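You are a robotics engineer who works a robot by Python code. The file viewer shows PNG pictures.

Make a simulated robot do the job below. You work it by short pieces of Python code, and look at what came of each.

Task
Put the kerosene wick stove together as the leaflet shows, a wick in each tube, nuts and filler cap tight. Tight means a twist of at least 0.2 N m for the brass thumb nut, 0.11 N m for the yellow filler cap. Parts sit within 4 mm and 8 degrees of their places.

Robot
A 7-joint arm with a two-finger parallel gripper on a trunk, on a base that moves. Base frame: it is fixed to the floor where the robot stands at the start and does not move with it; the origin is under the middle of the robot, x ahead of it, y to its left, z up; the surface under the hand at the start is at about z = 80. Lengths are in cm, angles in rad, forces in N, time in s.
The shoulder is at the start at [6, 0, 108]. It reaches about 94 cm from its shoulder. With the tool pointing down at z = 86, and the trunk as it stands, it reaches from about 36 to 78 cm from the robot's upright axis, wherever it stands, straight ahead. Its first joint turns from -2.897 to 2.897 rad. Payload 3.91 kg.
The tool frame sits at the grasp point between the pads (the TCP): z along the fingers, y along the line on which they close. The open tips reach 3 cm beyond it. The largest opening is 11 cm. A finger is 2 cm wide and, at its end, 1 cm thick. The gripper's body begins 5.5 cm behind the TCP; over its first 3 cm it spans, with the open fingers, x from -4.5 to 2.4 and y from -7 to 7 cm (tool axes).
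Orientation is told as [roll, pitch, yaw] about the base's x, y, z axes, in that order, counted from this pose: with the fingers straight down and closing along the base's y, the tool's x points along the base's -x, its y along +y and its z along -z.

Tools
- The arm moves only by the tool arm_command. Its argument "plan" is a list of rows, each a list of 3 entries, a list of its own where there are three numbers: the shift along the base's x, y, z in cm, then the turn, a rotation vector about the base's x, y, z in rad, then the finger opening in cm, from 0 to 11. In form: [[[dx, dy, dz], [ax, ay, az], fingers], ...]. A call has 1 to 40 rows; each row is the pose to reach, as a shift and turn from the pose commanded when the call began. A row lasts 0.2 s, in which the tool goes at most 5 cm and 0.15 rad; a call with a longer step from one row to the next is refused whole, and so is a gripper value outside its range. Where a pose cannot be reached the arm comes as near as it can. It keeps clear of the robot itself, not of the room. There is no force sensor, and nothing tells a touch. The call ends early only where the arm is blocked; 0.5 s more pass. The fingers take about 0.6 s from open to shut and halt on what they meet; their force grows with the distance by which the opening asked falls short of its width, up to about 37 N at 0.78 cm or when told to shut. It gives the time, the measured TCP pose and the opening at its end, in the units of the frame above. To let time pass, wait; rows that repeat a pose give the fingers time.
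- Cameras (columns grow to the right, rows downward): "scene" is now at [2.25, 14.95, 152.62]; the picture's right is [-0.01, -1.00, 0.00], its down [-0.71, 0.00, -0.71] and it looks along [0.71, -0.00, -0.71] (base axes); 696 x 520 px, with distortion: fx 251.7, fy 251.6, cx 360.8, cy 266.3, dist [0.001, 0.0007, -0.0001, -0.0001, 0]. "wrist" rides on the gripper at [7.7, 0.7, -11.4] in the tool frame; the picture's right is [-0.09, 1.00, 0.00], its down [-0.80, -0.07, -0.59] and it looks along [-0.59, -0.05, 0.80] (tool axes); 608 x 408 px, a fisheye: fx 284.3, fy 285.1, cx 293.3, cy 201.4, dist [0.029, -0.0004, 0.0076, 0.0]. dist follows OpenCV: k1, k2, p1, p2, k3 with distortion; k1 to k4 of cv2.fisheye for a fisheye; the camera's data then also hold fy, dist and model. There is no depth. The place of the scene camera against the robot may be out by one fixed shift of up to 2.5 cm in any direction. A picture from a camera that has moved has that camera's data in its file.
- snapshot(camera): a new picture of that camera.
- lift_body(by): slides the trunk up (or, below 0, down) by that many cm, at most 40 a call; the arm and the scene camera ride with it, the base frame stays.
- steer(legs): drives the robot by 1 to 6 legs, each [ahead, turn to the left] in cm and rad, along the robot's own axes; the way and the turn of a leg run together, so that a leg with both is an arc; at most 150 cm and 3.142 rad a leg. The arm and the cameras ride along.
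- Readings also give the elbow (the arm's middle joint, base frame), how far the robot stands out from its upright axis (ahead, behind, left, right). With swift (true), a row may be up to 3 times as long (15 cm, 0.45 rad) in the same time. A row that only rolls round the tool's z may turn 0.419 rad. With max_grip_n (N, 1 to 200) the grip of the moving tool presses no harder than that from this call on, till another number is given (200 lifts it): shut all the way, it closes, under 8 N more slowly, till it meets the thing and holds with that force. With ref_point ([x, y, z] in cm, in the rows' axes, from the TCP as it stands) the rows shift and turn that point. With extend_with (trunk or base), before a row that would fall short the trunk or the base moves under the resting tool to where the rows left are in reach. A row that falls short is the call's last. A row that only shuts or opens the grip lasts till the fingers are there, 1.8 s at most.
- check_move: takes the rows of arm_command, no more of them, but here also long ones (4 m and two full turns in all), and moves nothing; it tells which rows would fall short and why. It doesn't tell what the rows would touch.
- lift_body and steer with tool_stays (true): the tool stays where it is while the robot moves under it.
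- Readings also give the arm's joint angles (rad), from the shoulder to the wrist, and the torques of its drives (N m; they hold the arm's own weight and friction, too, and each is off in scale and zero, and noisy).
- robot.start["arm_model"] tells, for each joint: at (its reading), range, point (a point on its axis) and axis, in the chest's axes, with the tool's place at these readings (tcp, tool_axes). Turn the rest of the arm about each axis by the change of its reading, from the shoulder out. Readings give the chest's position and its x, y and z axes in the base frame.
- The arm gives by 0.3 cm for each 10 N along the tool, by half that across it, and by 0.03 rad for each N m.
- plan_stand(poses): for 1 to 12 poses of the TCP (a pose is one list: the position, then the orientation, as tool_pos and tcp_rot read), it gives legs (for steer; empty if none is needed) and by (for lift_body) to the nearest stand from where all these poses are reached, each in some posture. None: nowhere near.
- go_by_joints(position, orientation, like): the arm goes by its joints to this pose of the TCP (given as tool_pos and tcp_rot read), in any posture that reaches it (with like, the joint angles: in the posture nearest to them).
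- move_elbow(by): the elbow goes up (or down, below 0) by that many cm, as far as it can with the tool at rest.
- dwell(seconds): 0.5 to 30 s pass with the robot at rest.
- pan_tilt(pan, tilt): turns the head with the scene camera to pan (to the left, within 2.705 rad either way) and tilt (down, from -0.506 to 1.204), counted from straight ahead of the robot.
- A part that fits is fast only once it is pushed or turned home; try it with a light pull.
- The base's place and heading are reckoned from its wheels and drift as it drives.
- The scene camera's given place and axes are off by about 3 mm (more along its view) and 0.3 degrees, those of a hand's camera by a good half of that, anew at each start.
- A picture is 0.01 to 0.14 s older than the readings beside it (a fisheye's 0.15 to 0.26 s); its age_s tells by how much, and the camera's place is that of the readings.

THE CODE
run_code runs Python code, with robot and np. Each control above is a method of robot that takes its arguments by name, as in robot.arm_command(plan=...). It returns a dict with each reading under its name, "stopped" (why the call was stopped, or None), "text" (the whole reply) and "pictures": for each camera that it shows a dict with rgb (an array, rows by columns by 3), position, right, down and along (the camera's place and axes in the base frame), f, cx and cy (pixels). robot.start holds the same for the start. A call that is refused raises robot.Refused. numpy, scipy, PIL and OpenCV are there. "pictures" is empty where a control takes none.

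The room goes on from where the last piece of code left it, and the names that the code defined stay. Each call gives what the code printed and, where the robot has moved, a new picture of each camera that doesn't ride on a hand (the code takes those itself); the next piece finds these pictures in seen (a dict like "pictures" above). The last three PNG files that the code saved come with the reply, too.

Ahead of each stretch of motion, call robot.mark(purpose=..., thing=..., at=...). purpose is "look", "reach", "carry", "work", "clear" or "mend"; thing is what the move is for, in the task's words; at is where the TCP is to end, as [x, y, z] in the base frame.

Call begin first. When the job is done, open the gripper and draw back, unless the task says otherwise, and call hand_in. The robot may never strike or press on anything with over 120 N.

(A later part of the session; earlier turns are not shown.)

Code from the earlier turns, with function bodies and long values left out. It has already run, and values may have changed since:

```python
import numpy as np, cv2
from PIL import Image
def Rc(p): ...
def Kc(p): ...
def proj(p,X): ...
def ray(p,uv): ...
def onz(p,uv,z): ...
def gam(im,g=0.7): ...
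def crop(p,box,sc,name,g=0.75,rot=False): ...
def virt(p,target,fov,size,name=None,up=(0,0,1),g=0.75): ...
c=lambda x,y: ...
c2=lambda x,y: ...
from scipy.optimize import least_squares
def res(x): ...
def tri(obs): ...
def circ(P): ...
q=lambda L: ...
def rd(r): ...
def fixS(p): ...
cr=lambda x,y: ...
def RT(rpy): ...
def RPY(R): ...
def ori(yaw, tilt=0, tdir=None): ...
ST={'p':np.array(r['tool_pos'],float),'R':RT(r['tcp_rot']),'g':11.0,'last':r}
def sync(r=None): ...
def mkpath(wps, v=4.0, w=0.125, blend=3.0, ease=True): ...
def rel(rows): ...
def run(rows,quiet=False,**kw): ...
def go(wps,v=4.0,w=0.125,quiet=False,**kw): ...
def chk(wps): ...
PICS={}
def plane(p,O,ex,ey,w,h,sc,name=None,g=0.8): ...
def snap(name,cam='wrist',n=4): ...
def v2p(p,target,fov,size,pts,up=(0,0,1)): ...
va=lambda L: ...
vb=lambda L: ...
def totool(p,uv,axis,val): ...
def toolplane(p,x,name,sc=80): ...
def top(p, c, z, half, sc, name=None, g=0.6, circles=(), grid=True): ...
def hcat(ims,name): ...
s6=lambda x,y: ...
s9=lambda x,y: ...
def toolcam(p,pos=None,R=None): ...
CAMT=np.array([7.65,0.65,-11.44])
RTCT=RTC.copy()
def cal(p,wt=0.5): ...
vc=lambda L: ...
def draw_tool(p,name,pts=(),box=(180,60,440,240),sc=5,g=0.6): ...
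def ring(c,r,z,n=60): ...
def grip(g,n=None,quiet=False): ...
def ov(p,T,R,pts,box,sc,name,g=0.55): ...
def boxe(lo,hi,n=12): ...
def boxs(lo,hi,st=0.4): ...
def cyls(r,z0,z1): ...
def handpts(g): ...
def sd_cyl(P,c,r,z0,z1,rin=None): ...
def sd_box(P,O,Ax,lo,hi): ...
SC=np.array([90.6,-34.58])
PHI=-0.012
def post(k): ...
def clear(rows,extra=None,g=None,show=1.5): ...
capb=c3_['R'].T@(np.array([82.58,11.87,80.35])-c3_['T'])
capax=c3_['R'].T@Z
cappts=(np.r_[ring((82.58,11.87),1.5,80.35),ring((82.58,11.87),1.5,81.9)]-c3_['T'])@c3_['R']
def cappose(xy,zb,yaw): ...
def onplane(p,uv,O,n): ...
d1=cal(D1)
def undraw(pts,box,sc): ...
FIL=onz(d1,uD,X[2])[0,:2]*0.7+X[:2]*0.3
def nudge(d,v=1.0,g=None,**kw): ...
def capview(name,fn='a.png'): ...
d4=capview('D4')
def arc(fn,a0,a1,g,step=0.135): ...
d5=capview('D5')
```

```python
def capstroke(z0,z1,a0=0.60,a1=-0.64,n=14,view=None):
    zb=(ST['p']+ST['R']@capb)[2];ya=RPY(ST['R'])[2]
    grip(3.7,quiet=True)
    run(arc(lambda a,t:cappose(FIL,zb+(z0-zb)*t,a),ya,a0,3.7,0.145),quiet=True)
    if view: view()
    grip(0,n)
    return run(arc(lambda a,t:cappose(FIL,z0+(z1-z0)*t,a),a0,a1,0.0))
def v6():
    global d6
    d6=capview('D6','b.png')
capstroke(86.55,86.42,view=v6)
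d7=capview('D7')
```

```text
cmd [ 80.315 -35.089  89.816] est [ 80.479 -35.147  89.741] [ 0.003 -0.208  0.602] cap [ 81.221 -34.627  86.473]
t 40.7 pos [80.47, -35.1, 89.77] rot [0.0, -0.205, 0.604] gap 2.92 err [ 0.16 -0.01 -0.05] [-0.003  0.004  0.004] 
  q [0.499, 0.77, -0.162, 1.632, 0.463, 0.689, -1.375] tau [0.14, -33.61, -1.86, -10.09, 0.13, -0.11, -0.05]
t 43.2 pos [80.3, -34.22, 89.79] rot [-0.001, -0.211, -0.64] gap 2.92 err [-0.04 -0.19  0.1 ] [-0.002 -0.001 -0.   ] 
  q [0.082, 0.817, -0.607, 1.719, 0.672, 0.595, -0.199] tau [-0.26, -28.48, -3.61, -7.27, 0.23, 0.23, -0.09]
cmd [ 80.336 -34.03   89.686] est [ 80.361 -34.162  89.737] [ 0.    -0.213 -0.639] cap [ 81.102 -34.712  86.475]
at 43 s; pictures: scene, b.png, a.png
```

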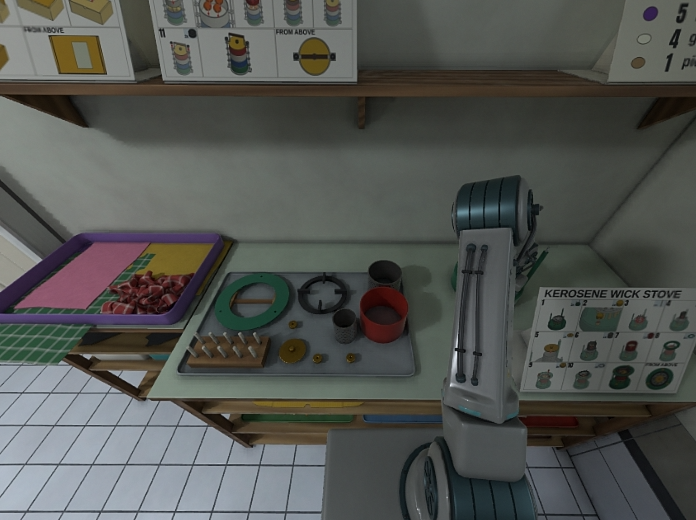

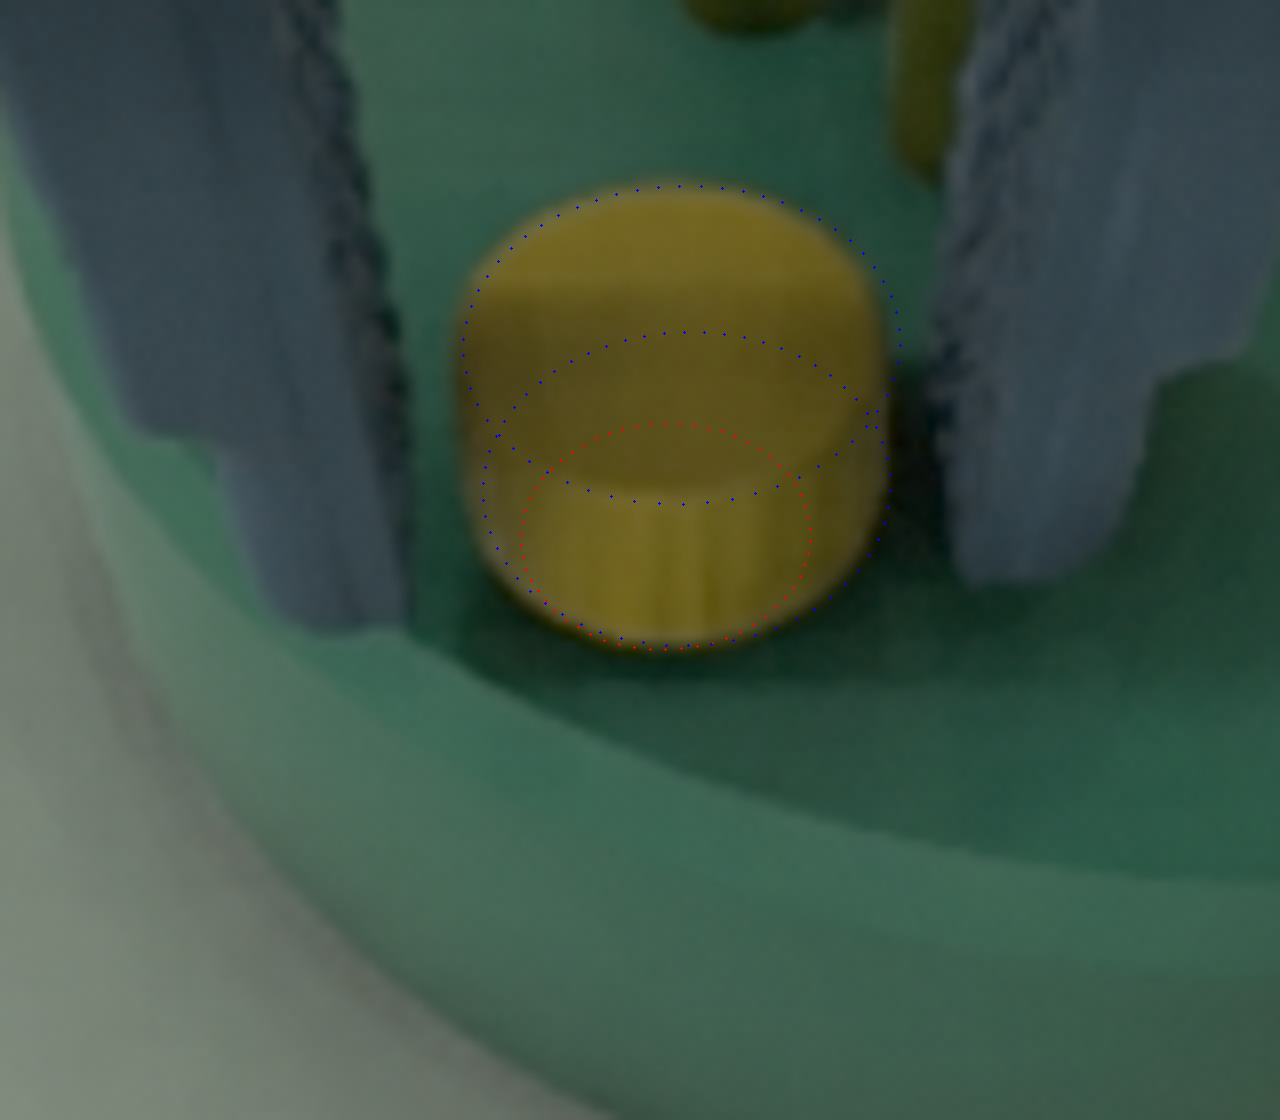

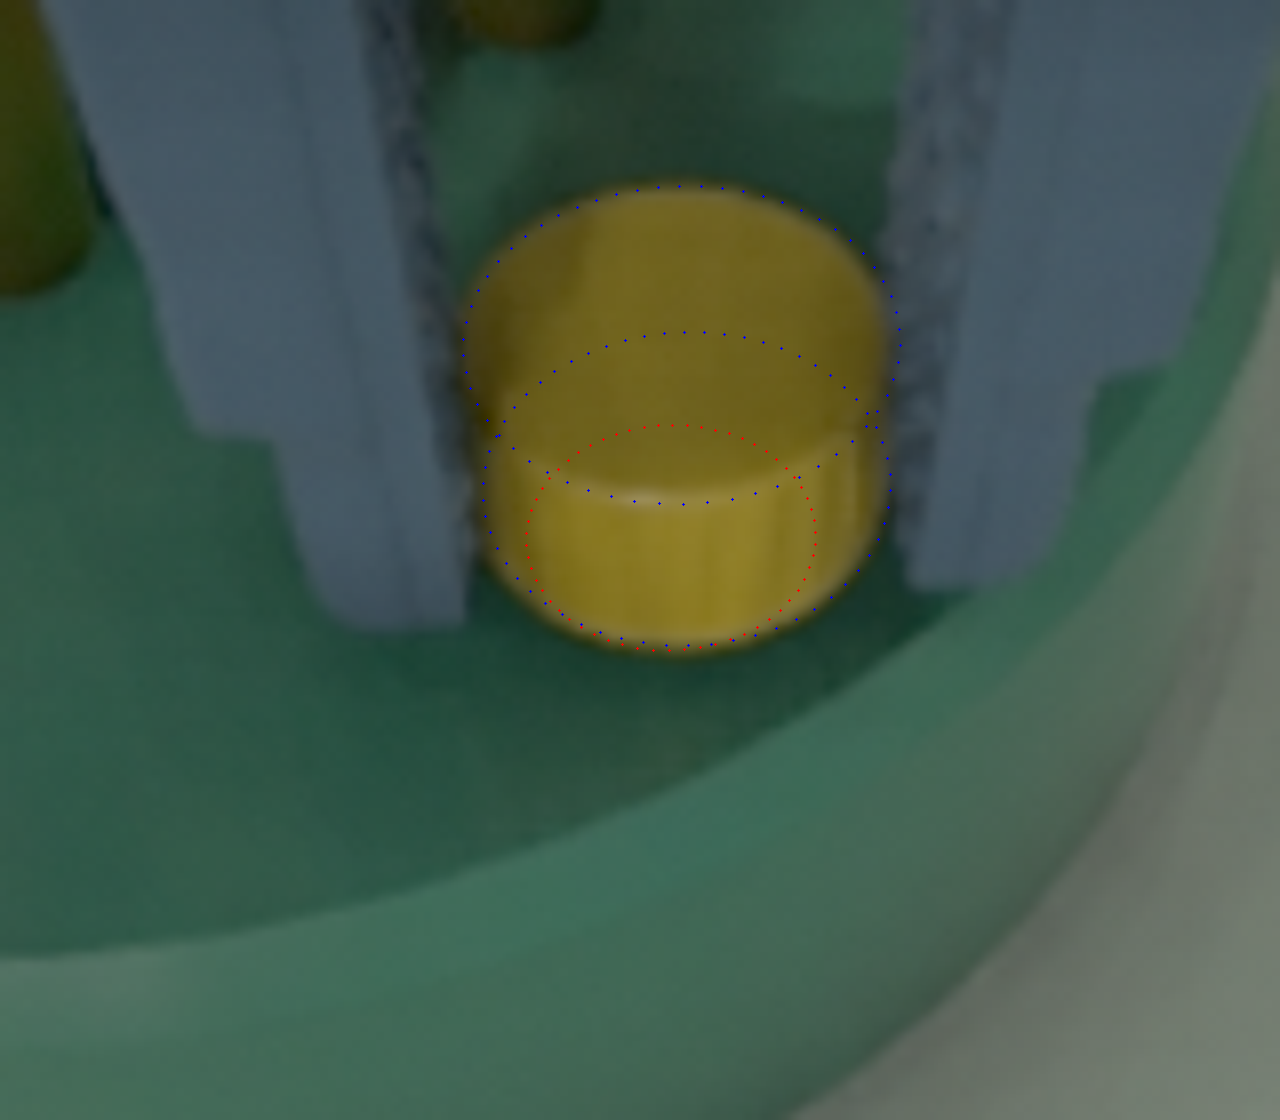

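```python
def tubeov(p,c,phi):
    L=[(ring(c,11.3,86),'red')]
    for k in range(10):
        a=phi+k*np.pi/5;L.append((ring(np.array(c)+4.6*np.array([np.cos(a),np.sin(a)]),0.62,86,16),'red'))
    for k in range(3):
        a=phi+k*2*np.pi/3;L.append((ring(np.array(c)+10.6*np.array([np.cos(a),np.sin(a)]),0.65,86,16),'red'))
    return L
ims=[]
for p in (d1,d4,d5,d6,d7):
    cs=[(*SC,11.3)]+[(*(SC+4.6*np.array([np.cos(PHI+k*np.pi/5),np.sin(PHI+k*np.pi/5)])),0.62) for k in range(10)]+[(*post(k),0.65) for k in range(3)]
    ims.append(top(p,(87,-34.5),86,13,24,circles=cs))
hcat([ims[0],ims[1],ims[3]],'a.png');hcat([ims[2],ims[4]],'b.png')
crop(PICS['D7'],(0,0,608,408),2,'w.png',rot=True,g=0.6)
```

```text
at 43 s; pictures: a.png, b.png, w.png
```

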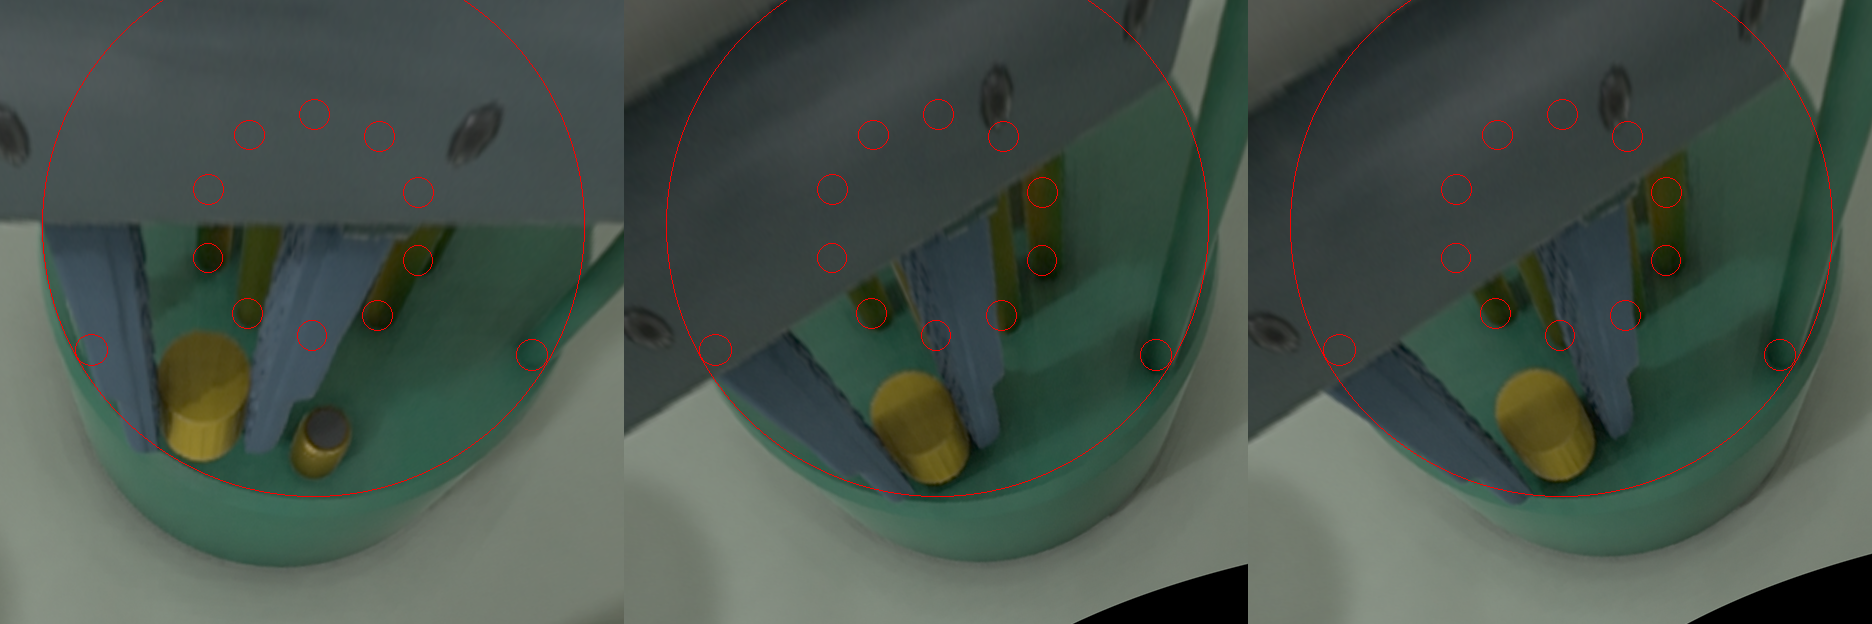

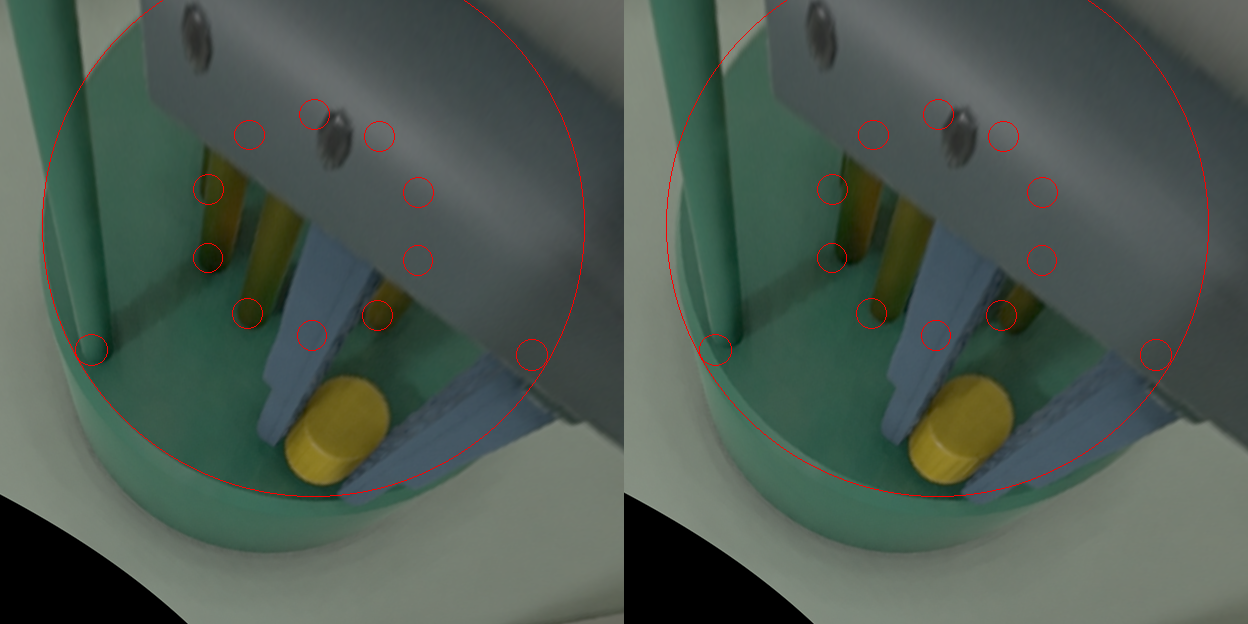

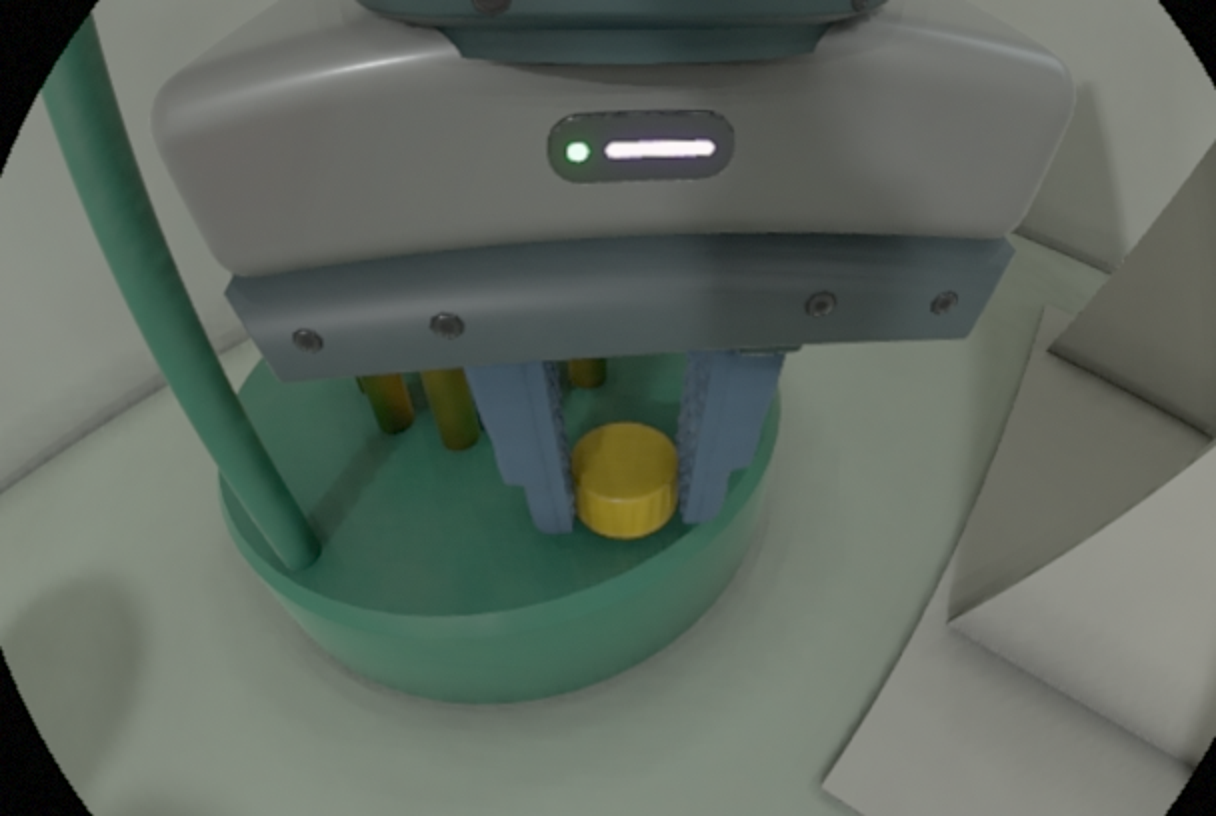

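```python
FIL=np.array([81.05,-34.60])
def tankview(p,c=None,phi=None):
    c=SC if c is None else c;phi=PHI if phi is None else phi
    cs=[(*c,11.3)]+[(*(c+4.6*np.array([np.cos(phi+k*np.pi/5),np.sin(phi+k*np.pi/5)])),0.62) for k in range(10)]+[(*(c+10.6*np.array([np.cos(phi+k*2*np.pi/3),np.sin(phi+k*2*np.pi/3)])),0.65) for k in range(3)]
    return top(p,(87,-34.5),86,13,30,circles=cs)
PHI=-0.07;SC=np.array([81.09,-34.62])+9.5*np.array([np.cos(PHI),np.sin(PHI)])
grip(3.7)
run(arc(lambda a,t:cappose(FIL,86.42+0.1*t,a),-0.64,0.52,3.7,0.145))
grip(0,14)
d8=cal(snap('D8'))
run(arc(lambda a,t:cappose(FIL,86.52-0.05*t,a),0.52,0.30,0.0,0.05))
d9=cal(snap('D9'))
hcat([tankview(d8),tankview(d9)],'a.png')
```

```text
t 43.7 pos [80.36, -34.11, 89.54] rot [-0.002, -0.211, -0.64] gap 3.73 err [ 0.02 -0.08 -0.15] [-0.003 -0.    -0.   ] 
  q [0.079, 0.819, -0.607, 1.721, 0.674, 0.592, -0.195] tau [0.55, -31.56, -5.05, -9.33, 0.13, -0.11, -0.06]
t 46.1 pos [80.27, -35.05, 89.71] rot [-0.002, -0.206, 0.527] gap 3.73 err [ 0.01  0.   -0.08] [-0.003  0.002  0.007] 
  q [0.469, 0.766, -0.197, 1.646, 0.496, 0.675, -1.321] tau [0.3, -31.79, -1.71, -10.18, 0.13, -0.01, -0.08]
t 47.4 pos [80.27, -35.03, 89.69] rot [-0.001, -0.206, 0.52] gap 2.96 err [ 0.01  0.02 -0.1 ] [-0.003  0.002 -0.   ] 
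  q [0.468, 0.766, -0.199, 1.646, 0.497, 0.675, -1.316] tau [0.64, -32.43, -1.43, -9.69, 0.17, -0.15, -0.03]
t 48.9 pos [80.4, -34.93, 89.75] rot [-0.002, -0.212, 0.301] gap 2.96 err [ 0.22 -0.06  0.01] [-0.001 -0.003  0.001] 
  q [0.415, 0.757, -0.253, 1.681, 0.545, 0.627, -1.131] tau [0.73, -29.57, -3.44, -6.87, -0.02, 0.04, 0.02]
at 49 s; pictures: scene, a.png
```

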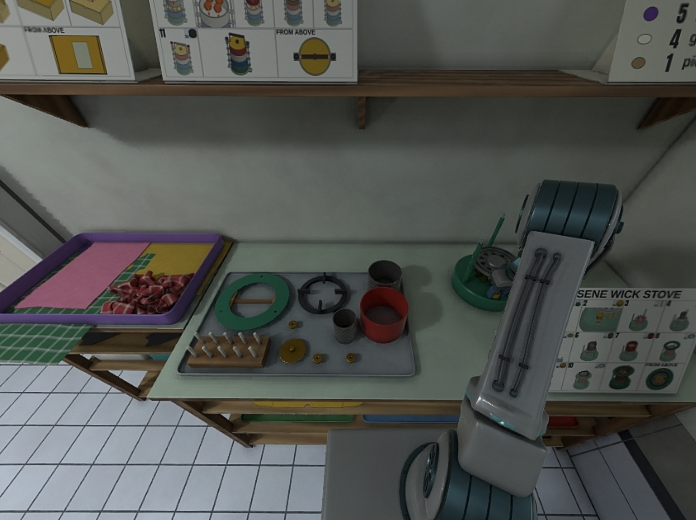

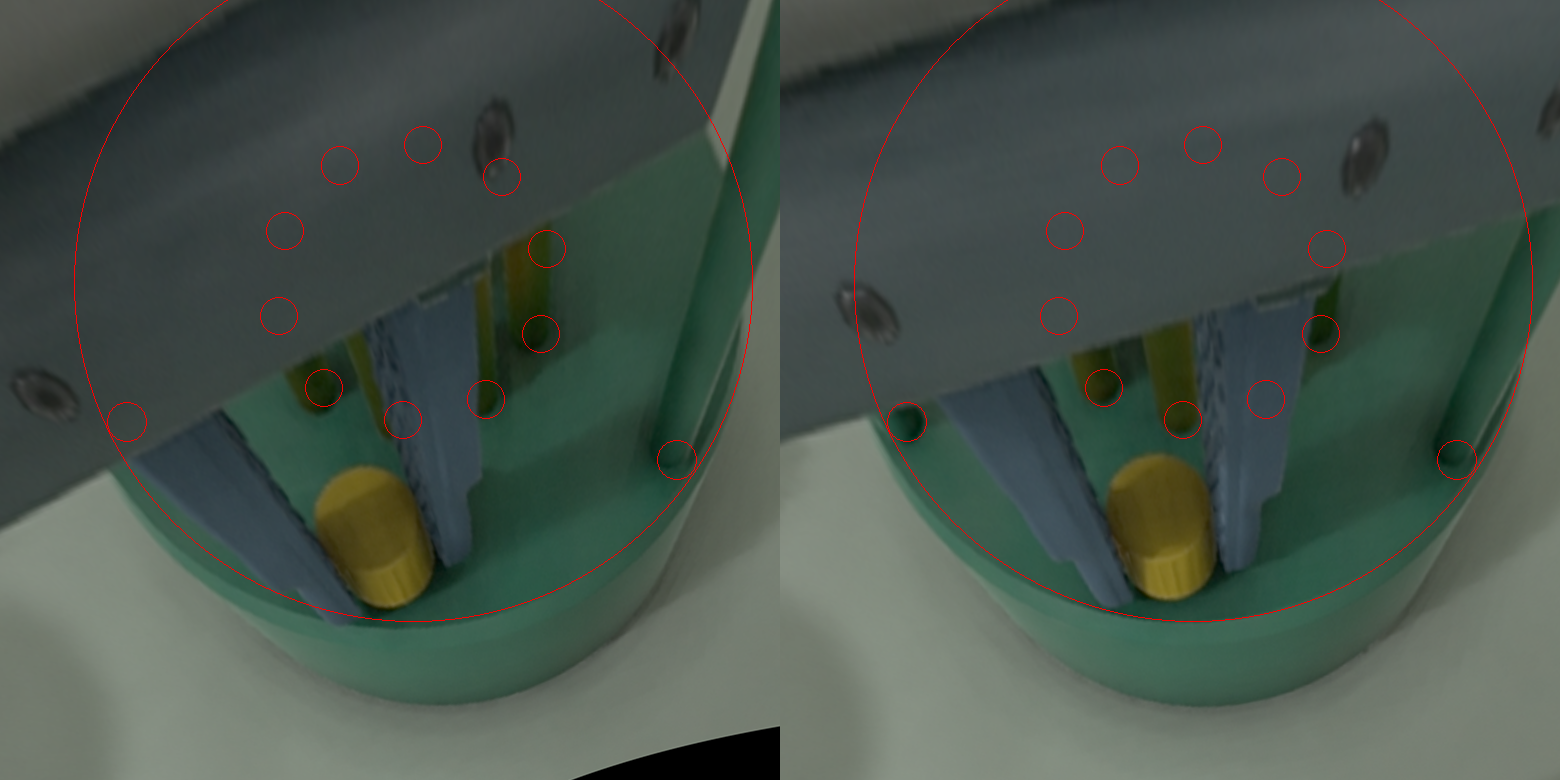

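```python
def unroll(p,base,ax,r,h0,h1,a0=-1.2,a1=1.2,n=600,m=60):
    # side of a cylinder held in the tool frame, unrolled about the camera side
    q=toolcam(p,CAMT,RTCT);e1=np.array([1.,0,0]);e1=e1-ax*(ax@e1);e1/=np.linalg.norm(e1);e2=np.cross(ax,e1)
    a,h=np.meshgrid(np.linspace(a0,a1,n),np.linspace(h1,h0,m))
    X=base+h[...,None]*ax+r*(np.cos(a)[...,None]*e1+np.sin(a)[...,None]*e2)
    mp=proj(q,X.reshape(-1,3)).reshape(m,n,2).astype(np.float32)
    return cv2.remap(p['rgb'].astype(np.float32),mp[...,0],mp[...,1],cv2.INTER_CUBIC)
from scipy.ndimage import gaussian_filter1d as gf
def ribs(names,fn='a.png'):
    L=[]
    for n in names:
        u=unroll(PICS[n],capb,capax,1.48,0.3,1.25,n=1200).sum(2);pr=u.mean(0);hp=(u/gf(pr,50)-1)
        L.append(np.clip(128+hp*1200,0,255).astype(np.uint8));L.append(np.zeros((6,1200),np.uint8))
    Image.fromarray(np.concatenate(L,0)).save(fn)
ribs(['C3','D2','D4','D5','D6','D7','D8','D9'])
```

```text
at 49 s; pictures: a.png
```

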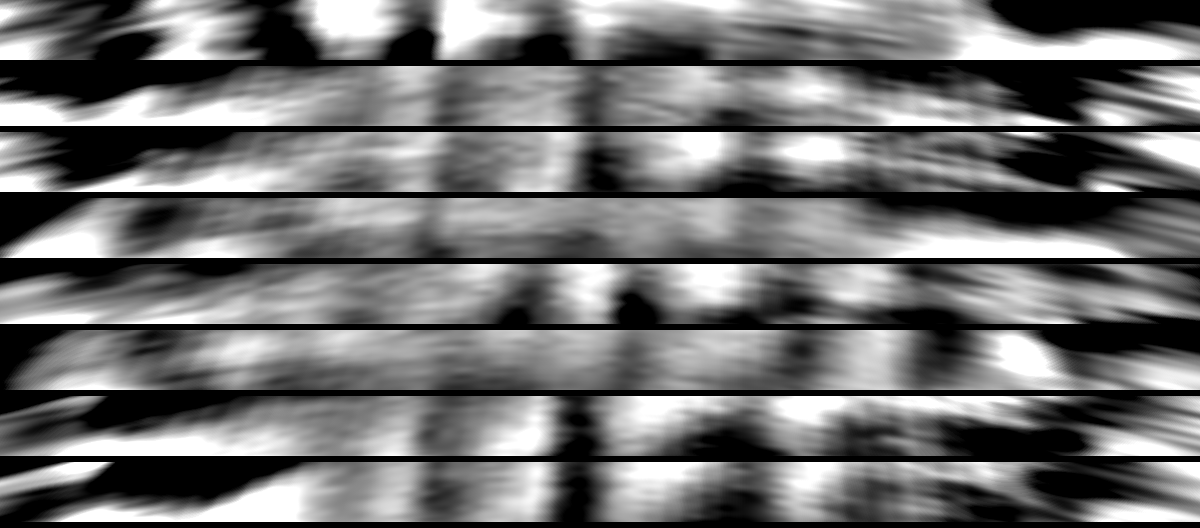

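```python
FIL=np.array([81.08,-34.62])
run(arc(lambda a,t:cappose(FIL,86.49-0.03*t,a),0.30,-0.68,0.0,0.11))
d10=cal(snap('D10'));print(d10['T']+d10['R']@capb)
hcat([tankview(d7),tankview(d10)],'a.png');ribs(['D8','D9','D10'],'b.png')
```

```text
t 51.6 pos [80.31, -34.18, 89.61] rot [0.0, -0.214, -0.681] gap 2.96 err [-0.06 -0.13 -0.12] [-0.003 -0.004 -0.001] 
  q [0.056, 0.833, -0.642, 1.716, 0.703, 0.609, -0.173] tau [0.27, -29.39, -5.46, -6.96, 0.11, 0.12, -0.09]
[ 81.075 -34.757  86.346]
at 52 s; pictures: scene, a.png, b.png
```

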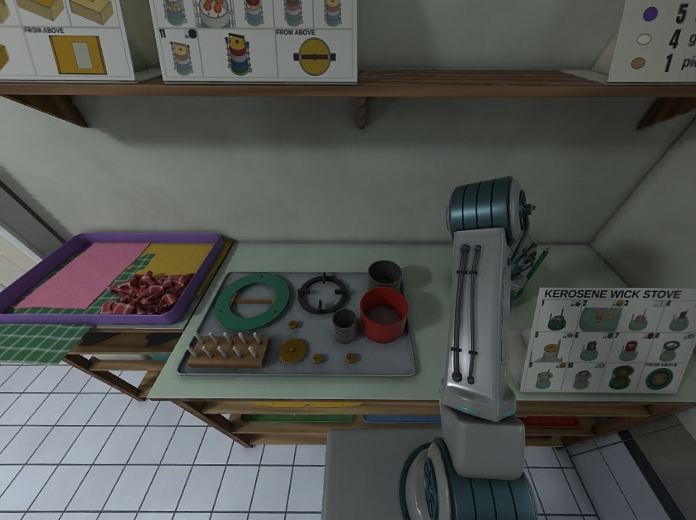

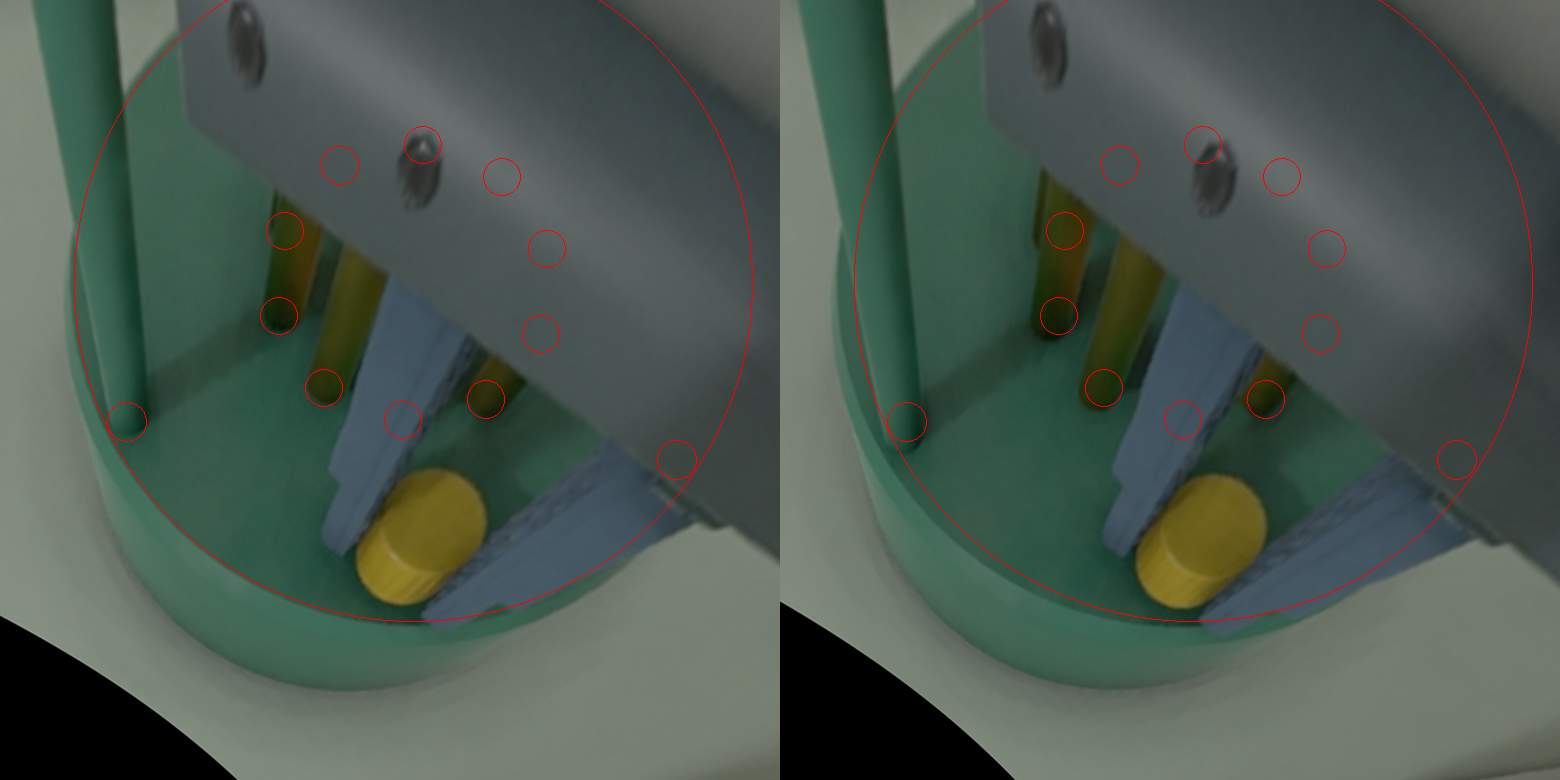

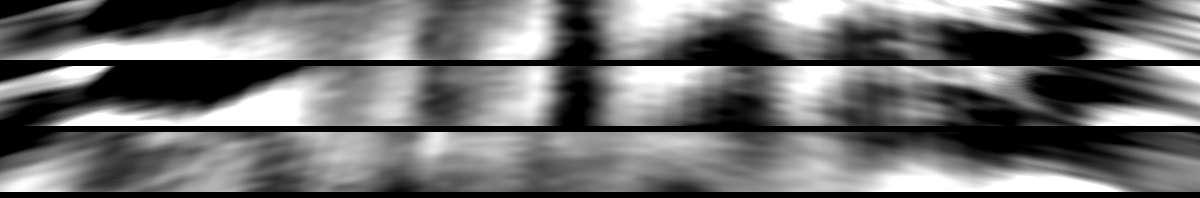

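```python
PHI=-0.035;SC=np.array([81.08,-34.68])+9.5*np.array([np.cos(PHI),np.sin(PHI)])
def capstroke(z0,z1,tag,a0=0.55,a1=-0.66,n=14,step=0.11):
    zb=(ST['p']+ST['R']@capb)[2];ya=RPY(ST['R'])[2]
    grip(3.7,quiet=True)
    run(arc(lambda a,t:cappose(FIL,zb+(z0-zb)*t,a),ya,a0,3.7,0.145),quiet=True)
    grip(0,n);pa_=cal(snap(tag+'a'))
    run(arc(lambda a,t:cappose(FIL,z0+(z1-z0)*t,a),a0,a1,0.0,step));pb_=cal(snap(tag+'b'))
    print(pa_['T']+pa_['R']@capb,pb_['T']+pb_['R']@capb)
    hcat([tankview(pa_),tankview(pb_)],'a.png');ribs([tag+'a',tag+'b'],'b.png')
capstroke(86.45,86.40,'E4')
```

```text
t 56.1 pos [80.26, -35.13, 89.61] rot [0.001, -0.207, 0.549] gap 2.94 err [-0.04 -0.03 -0.11] [-0.     0.003 -0.001] 
  q [0.476, 0.768, -0.192, 1.642, 0.494, 0.682, -1.346] tau [0.42, -32.45, -1.9, -10.06, 0.17, -0.09, -0.07]
t 59.1 pos [80.34, -34.1, 89.61] rot [0.0, -0.209, -0.664] gap 2.94 err [-0.02 -0.04 -0.06] [ 0.     0.    -0.004] 
  q [0.063, 0.829, -0.634, 1.716, 0.696, 0.611, -0.187] tau [0.53, -32.05, -5.45, -10.92, 0.12, -0.44, -0.19]
[ 81.08  -34.614  86.305] [ 81.03  -34.669  86.258]
at 59 s; pictures: scene, a.png, b.png
```

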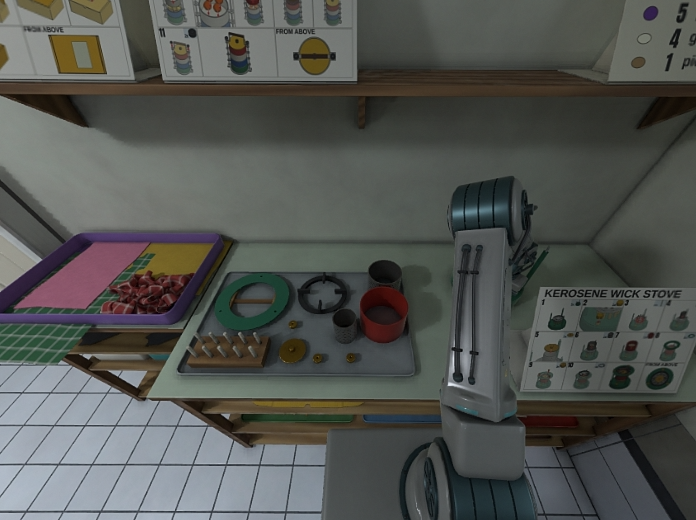

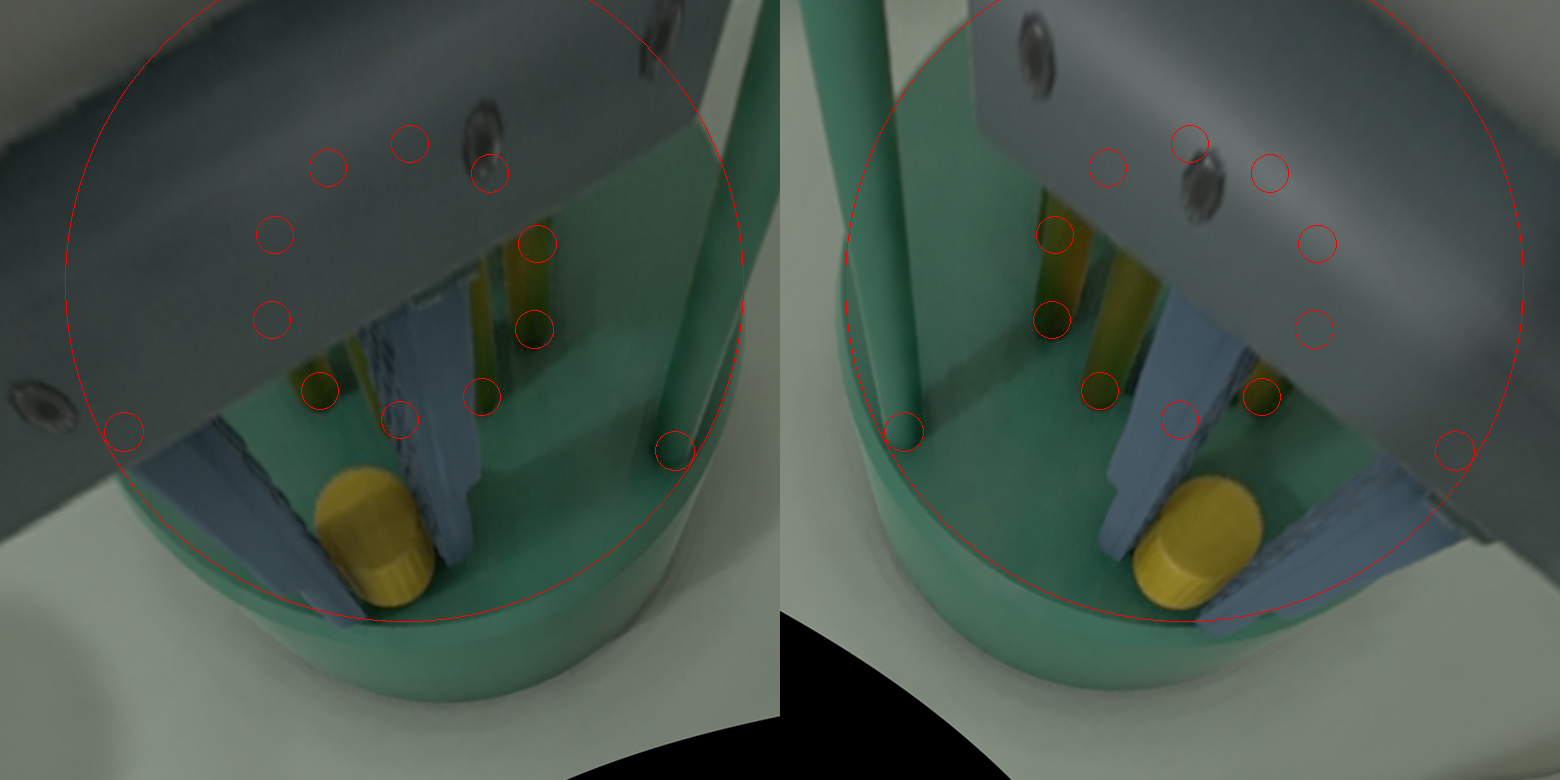

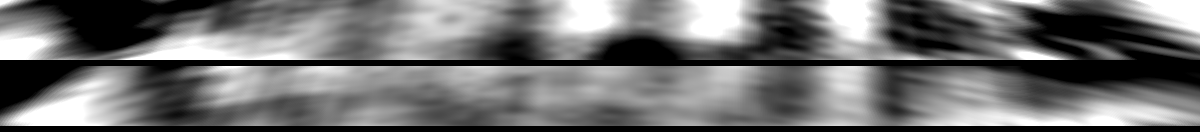

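```python
capstroke(86.42,86.36,'E5')
```

```text
t 63.3 pos [80.35, -35.12, 89.64] rot [0.005, -0.205, 0.551] gap 2.9 err [ 0.05 -0.02 -0.05] [0.002 0.006 0.002] 
  q [0.482, 0.771, -0.185, 1.635, 0.487, 0.688, -1.344] tau [1.9, -32.48, -2.64, -11.48, 0.05, -0.38, -0.04]
t 66.3 pos [80.38, -34.21, 89.38] rot [0.005, -0.207, -0.661] gap 2.9 err [ 0.02 -0.15 -0.25] [ 0.005 -0.001  0.   ] 
  q [0.075, 0.824, -0.621, 1.716, 0.691, 0.607, -0.19] tau [0.73, -29.97, -7.39, -9.0, -0.05, -0.18, -0.03]
[ 81.118 -34.539  86.301] [ 81.012 -34.708  86.2  ]
at 66 s; pictures: scene, a.png, b.png
```

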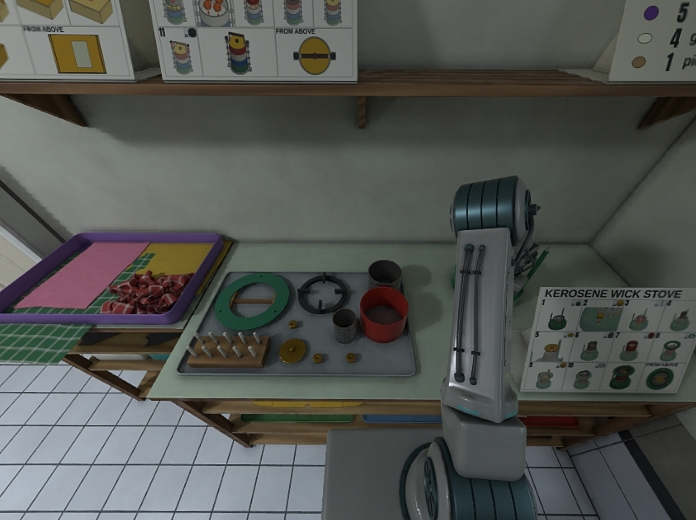

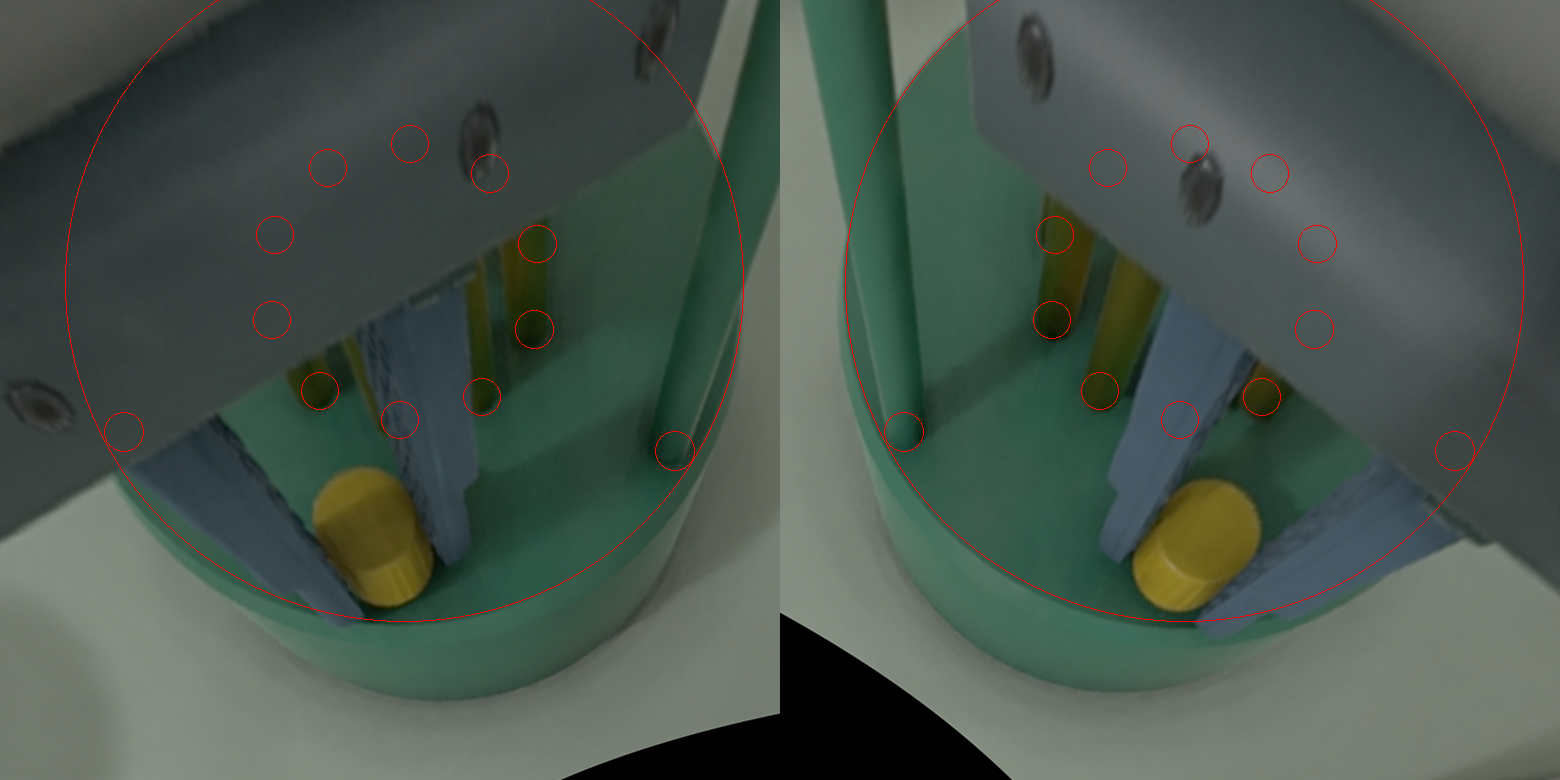

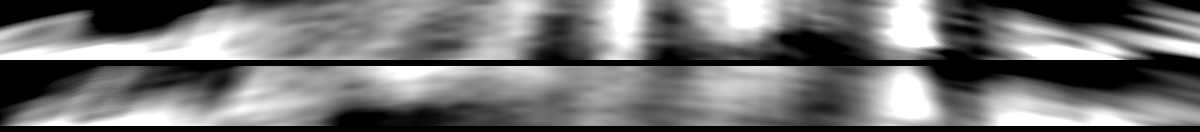

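```python
def samp(p,X,img=None):
    X=np.array(X);m=proj(p,X.reshape(-1,3)).reshape(X.shape[:-1]+(2,)).astype(np.float32)
    img=p['rgb'] if img is None else img
    return cv2.remap(img.astype(np.float32),m[...,0],m[...,1],cv2.INTER_LINEAR),m
def tankfit(p,c0=None,R=None,span=0.75):
    c=np.array(SC if c0 is None else c0,float);az=np.arctan2(*(p['position'][:2]-c)[::-1])
    a=az+np.linspace(-span,span,41);rr=np.linspace(10,13.5,141)
    X=np.stack([c[0]+np.cos(a)[:,None]*rr,c[1]+np.sin(a)[:,None]*rr,np.full((41,141),80.1)],-1)
    v,m=samp(p,X);f=np.log((v[...,1]+3)/(v[...,0]+3));g=gf(f,3,axis=1,order=1);i=g[:,6:-6].argmin(1)+6
    P=X[np.arange(41),i,:2]
    r=least_squares(lambda x:np.hypot(*(P-x[:2]).T)-(R or x[2]),np.r_[c,11.6],loss='soft_l1',f_scale=0.05)
    return r.x,np.median(np.abs(r.fun))
for n in ('D1','D4','D5','D6','D7','D8','D9','D10','E4a','E4b','E5a','E5b'):
    print(n,tankfit(cal(PICS[n])),tankfit(cal(PICS[n]),R=11.55)[0][:2])
```

```text
D1 (array([ 91.011, -34.799,  12.087]), np.float64(0.006633169524086213)) [ 90.449 -34.651]
D4 (array([ 90.855, -34.725,  12.071]), np.float64(0.010180104266677148)) [ 90.308 -34.848]
D5 (array([ 90.824, -34.869,  12.003]), np.float64(0.010497682806832387)) [ 90.384 -34.665]
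D6 (array([ 91.146, -34.684,  12.19 ]), np.float64(0.010500904126063304)) [ 90.479 -34.837]
D7 (array([ 90.957, -35.491,  12.131]), np.float64(0.006511072134010476)) [ 90.389 -35.229]
D8 (array([ 90.937, -34.727,  12.175]), np.float64(0.01484610087629612)) [ 90.276 -34.822]
D9 (array([ 91.093, -34.964,  12.107]), np.float64(0.009445957261112525)) [ 90.495 -35.003]
D10 (array([ 90.762, -34.938,  11.951]), np.float64(0.010350115654729208)) [ 90.378 -34.745]
E4a (array([ 90.972, -34.739,  12.153]), np.float64(0.009372464631155708)) [ 90.338 -34.84 ]
E4b (array([ 90.803, -35.082,  11.993]), np.float64(0.009487554086444305)) [ 90.379 -34.872]
E5a (array([ 91.073, -34.65 ,  12.21 ]), np.float64(0.013546776753317502)) [ 90.383 -34.811]
E5b (array([ 90.752, -35.136,  11.986]), np.float64(0.007571625778123092)) [ 90.333 -34.929]
at 66 s; pictures: none, as the robot has not moved
```

```python
def capstroke2(z0,z1,tag,a0=0.55,a1=-0.66,n=14,k=5):
    zb=(ST['p']+ST['R']@capb)[2];ya=RPY(ST['R'])[2]
    grip(3.7,quiet=True)
    run(arc(lambda a,t:cappose(FIL,zb+(z0-zb)*t,a),ya,a0,3.7,0.145),quiet=True)
    grip(0,n);p=cal(snap(tag+'0'));p0=p;c0=tankfit(p,R=12.05)[0][:2];print(c0)
    an=np.linspace(a0,a1,k+1);zs=np.linspace(z0,z1,k+1);names=[tag+'0']
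    for i in range(k):
        o=run(arc(lambda a,t:cappose(FIL,zs[i]+(zs[i+1]-zs[i])*t,a),an[i],an[i+1],0.0,0.11),quiet=True)
        p=cal(snap(tag+str(i+1)));names.append(tag+str(i+1));c_=tankfit(p,R=12.05)[0][:2]
        print(round(an[i+1],2),o['tcp_rot'],'tau',o['joint torques'],'tank',c_,'cap',p['T']+p['R']@capb)
        if c0[1]-c_[1]>0.55: break
    hcat([tankview(p0),tankview(p)],'a.png');ribs(names,'b.png')
capstroke2(86.36,86.30,'E6')
```

```text
t 71.3 pos [80.33, -35.11, 89.47] rot [0.004, -0.206, 0.554] gap 2.96 err [ 0.03 -0.01 -0.16] [0.002 0.005 0.005] 
  q [0.483, 0.773, -0.185, 1.637, 0.487, 0.684, -1.344] tau [1.97, -33.29, -2.96, -11.1, 0.13, -0.55, -0.1]
[ 90.888 -34.773]
0.31 [0.004, -0.209, 0.303] tau [0.61, -32.38, -3.04, -9.6, 0.14, -0.25, -0.03] tank [ 90.896 -34.854] cap [ 81.13  -34.612  86.187]
0.07 [0.004, -0.21, 0.068] tau [0.45, -29.61, -3.15, -8.57, 0.14, -0.19, -0.06] tank [ 90.871 -35.09 ] cap [ 81.099 -34.625  86.19 ]
-0.18 [0.0, -0.209, -0.174] tau [0.78, -30.58, -4.1, -9.32, 0.17, -0.25, -0.04] tank [ 90.92  -35.103] cap [ 81.171 -34.615  86.132]
-0.42 [0.001, -0.209, -0.42] tau [0.21, -30.45, -4.92, -9.19, 0.16, -0.12, -0.04] tank [ 90.876 -35.042] cap [ 81.079 -34.674  86.215]
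-0.66 [0.001, -0.21, -0.66] tau [-0.49, -30.38, -4.77, -8.1, 0.12, 0.18, -0.15] tank [ 90.848 -35.267] cap [ 81.044 -34.718  86.247]
at 77 s; pictures: scene, a.png, b.png
```

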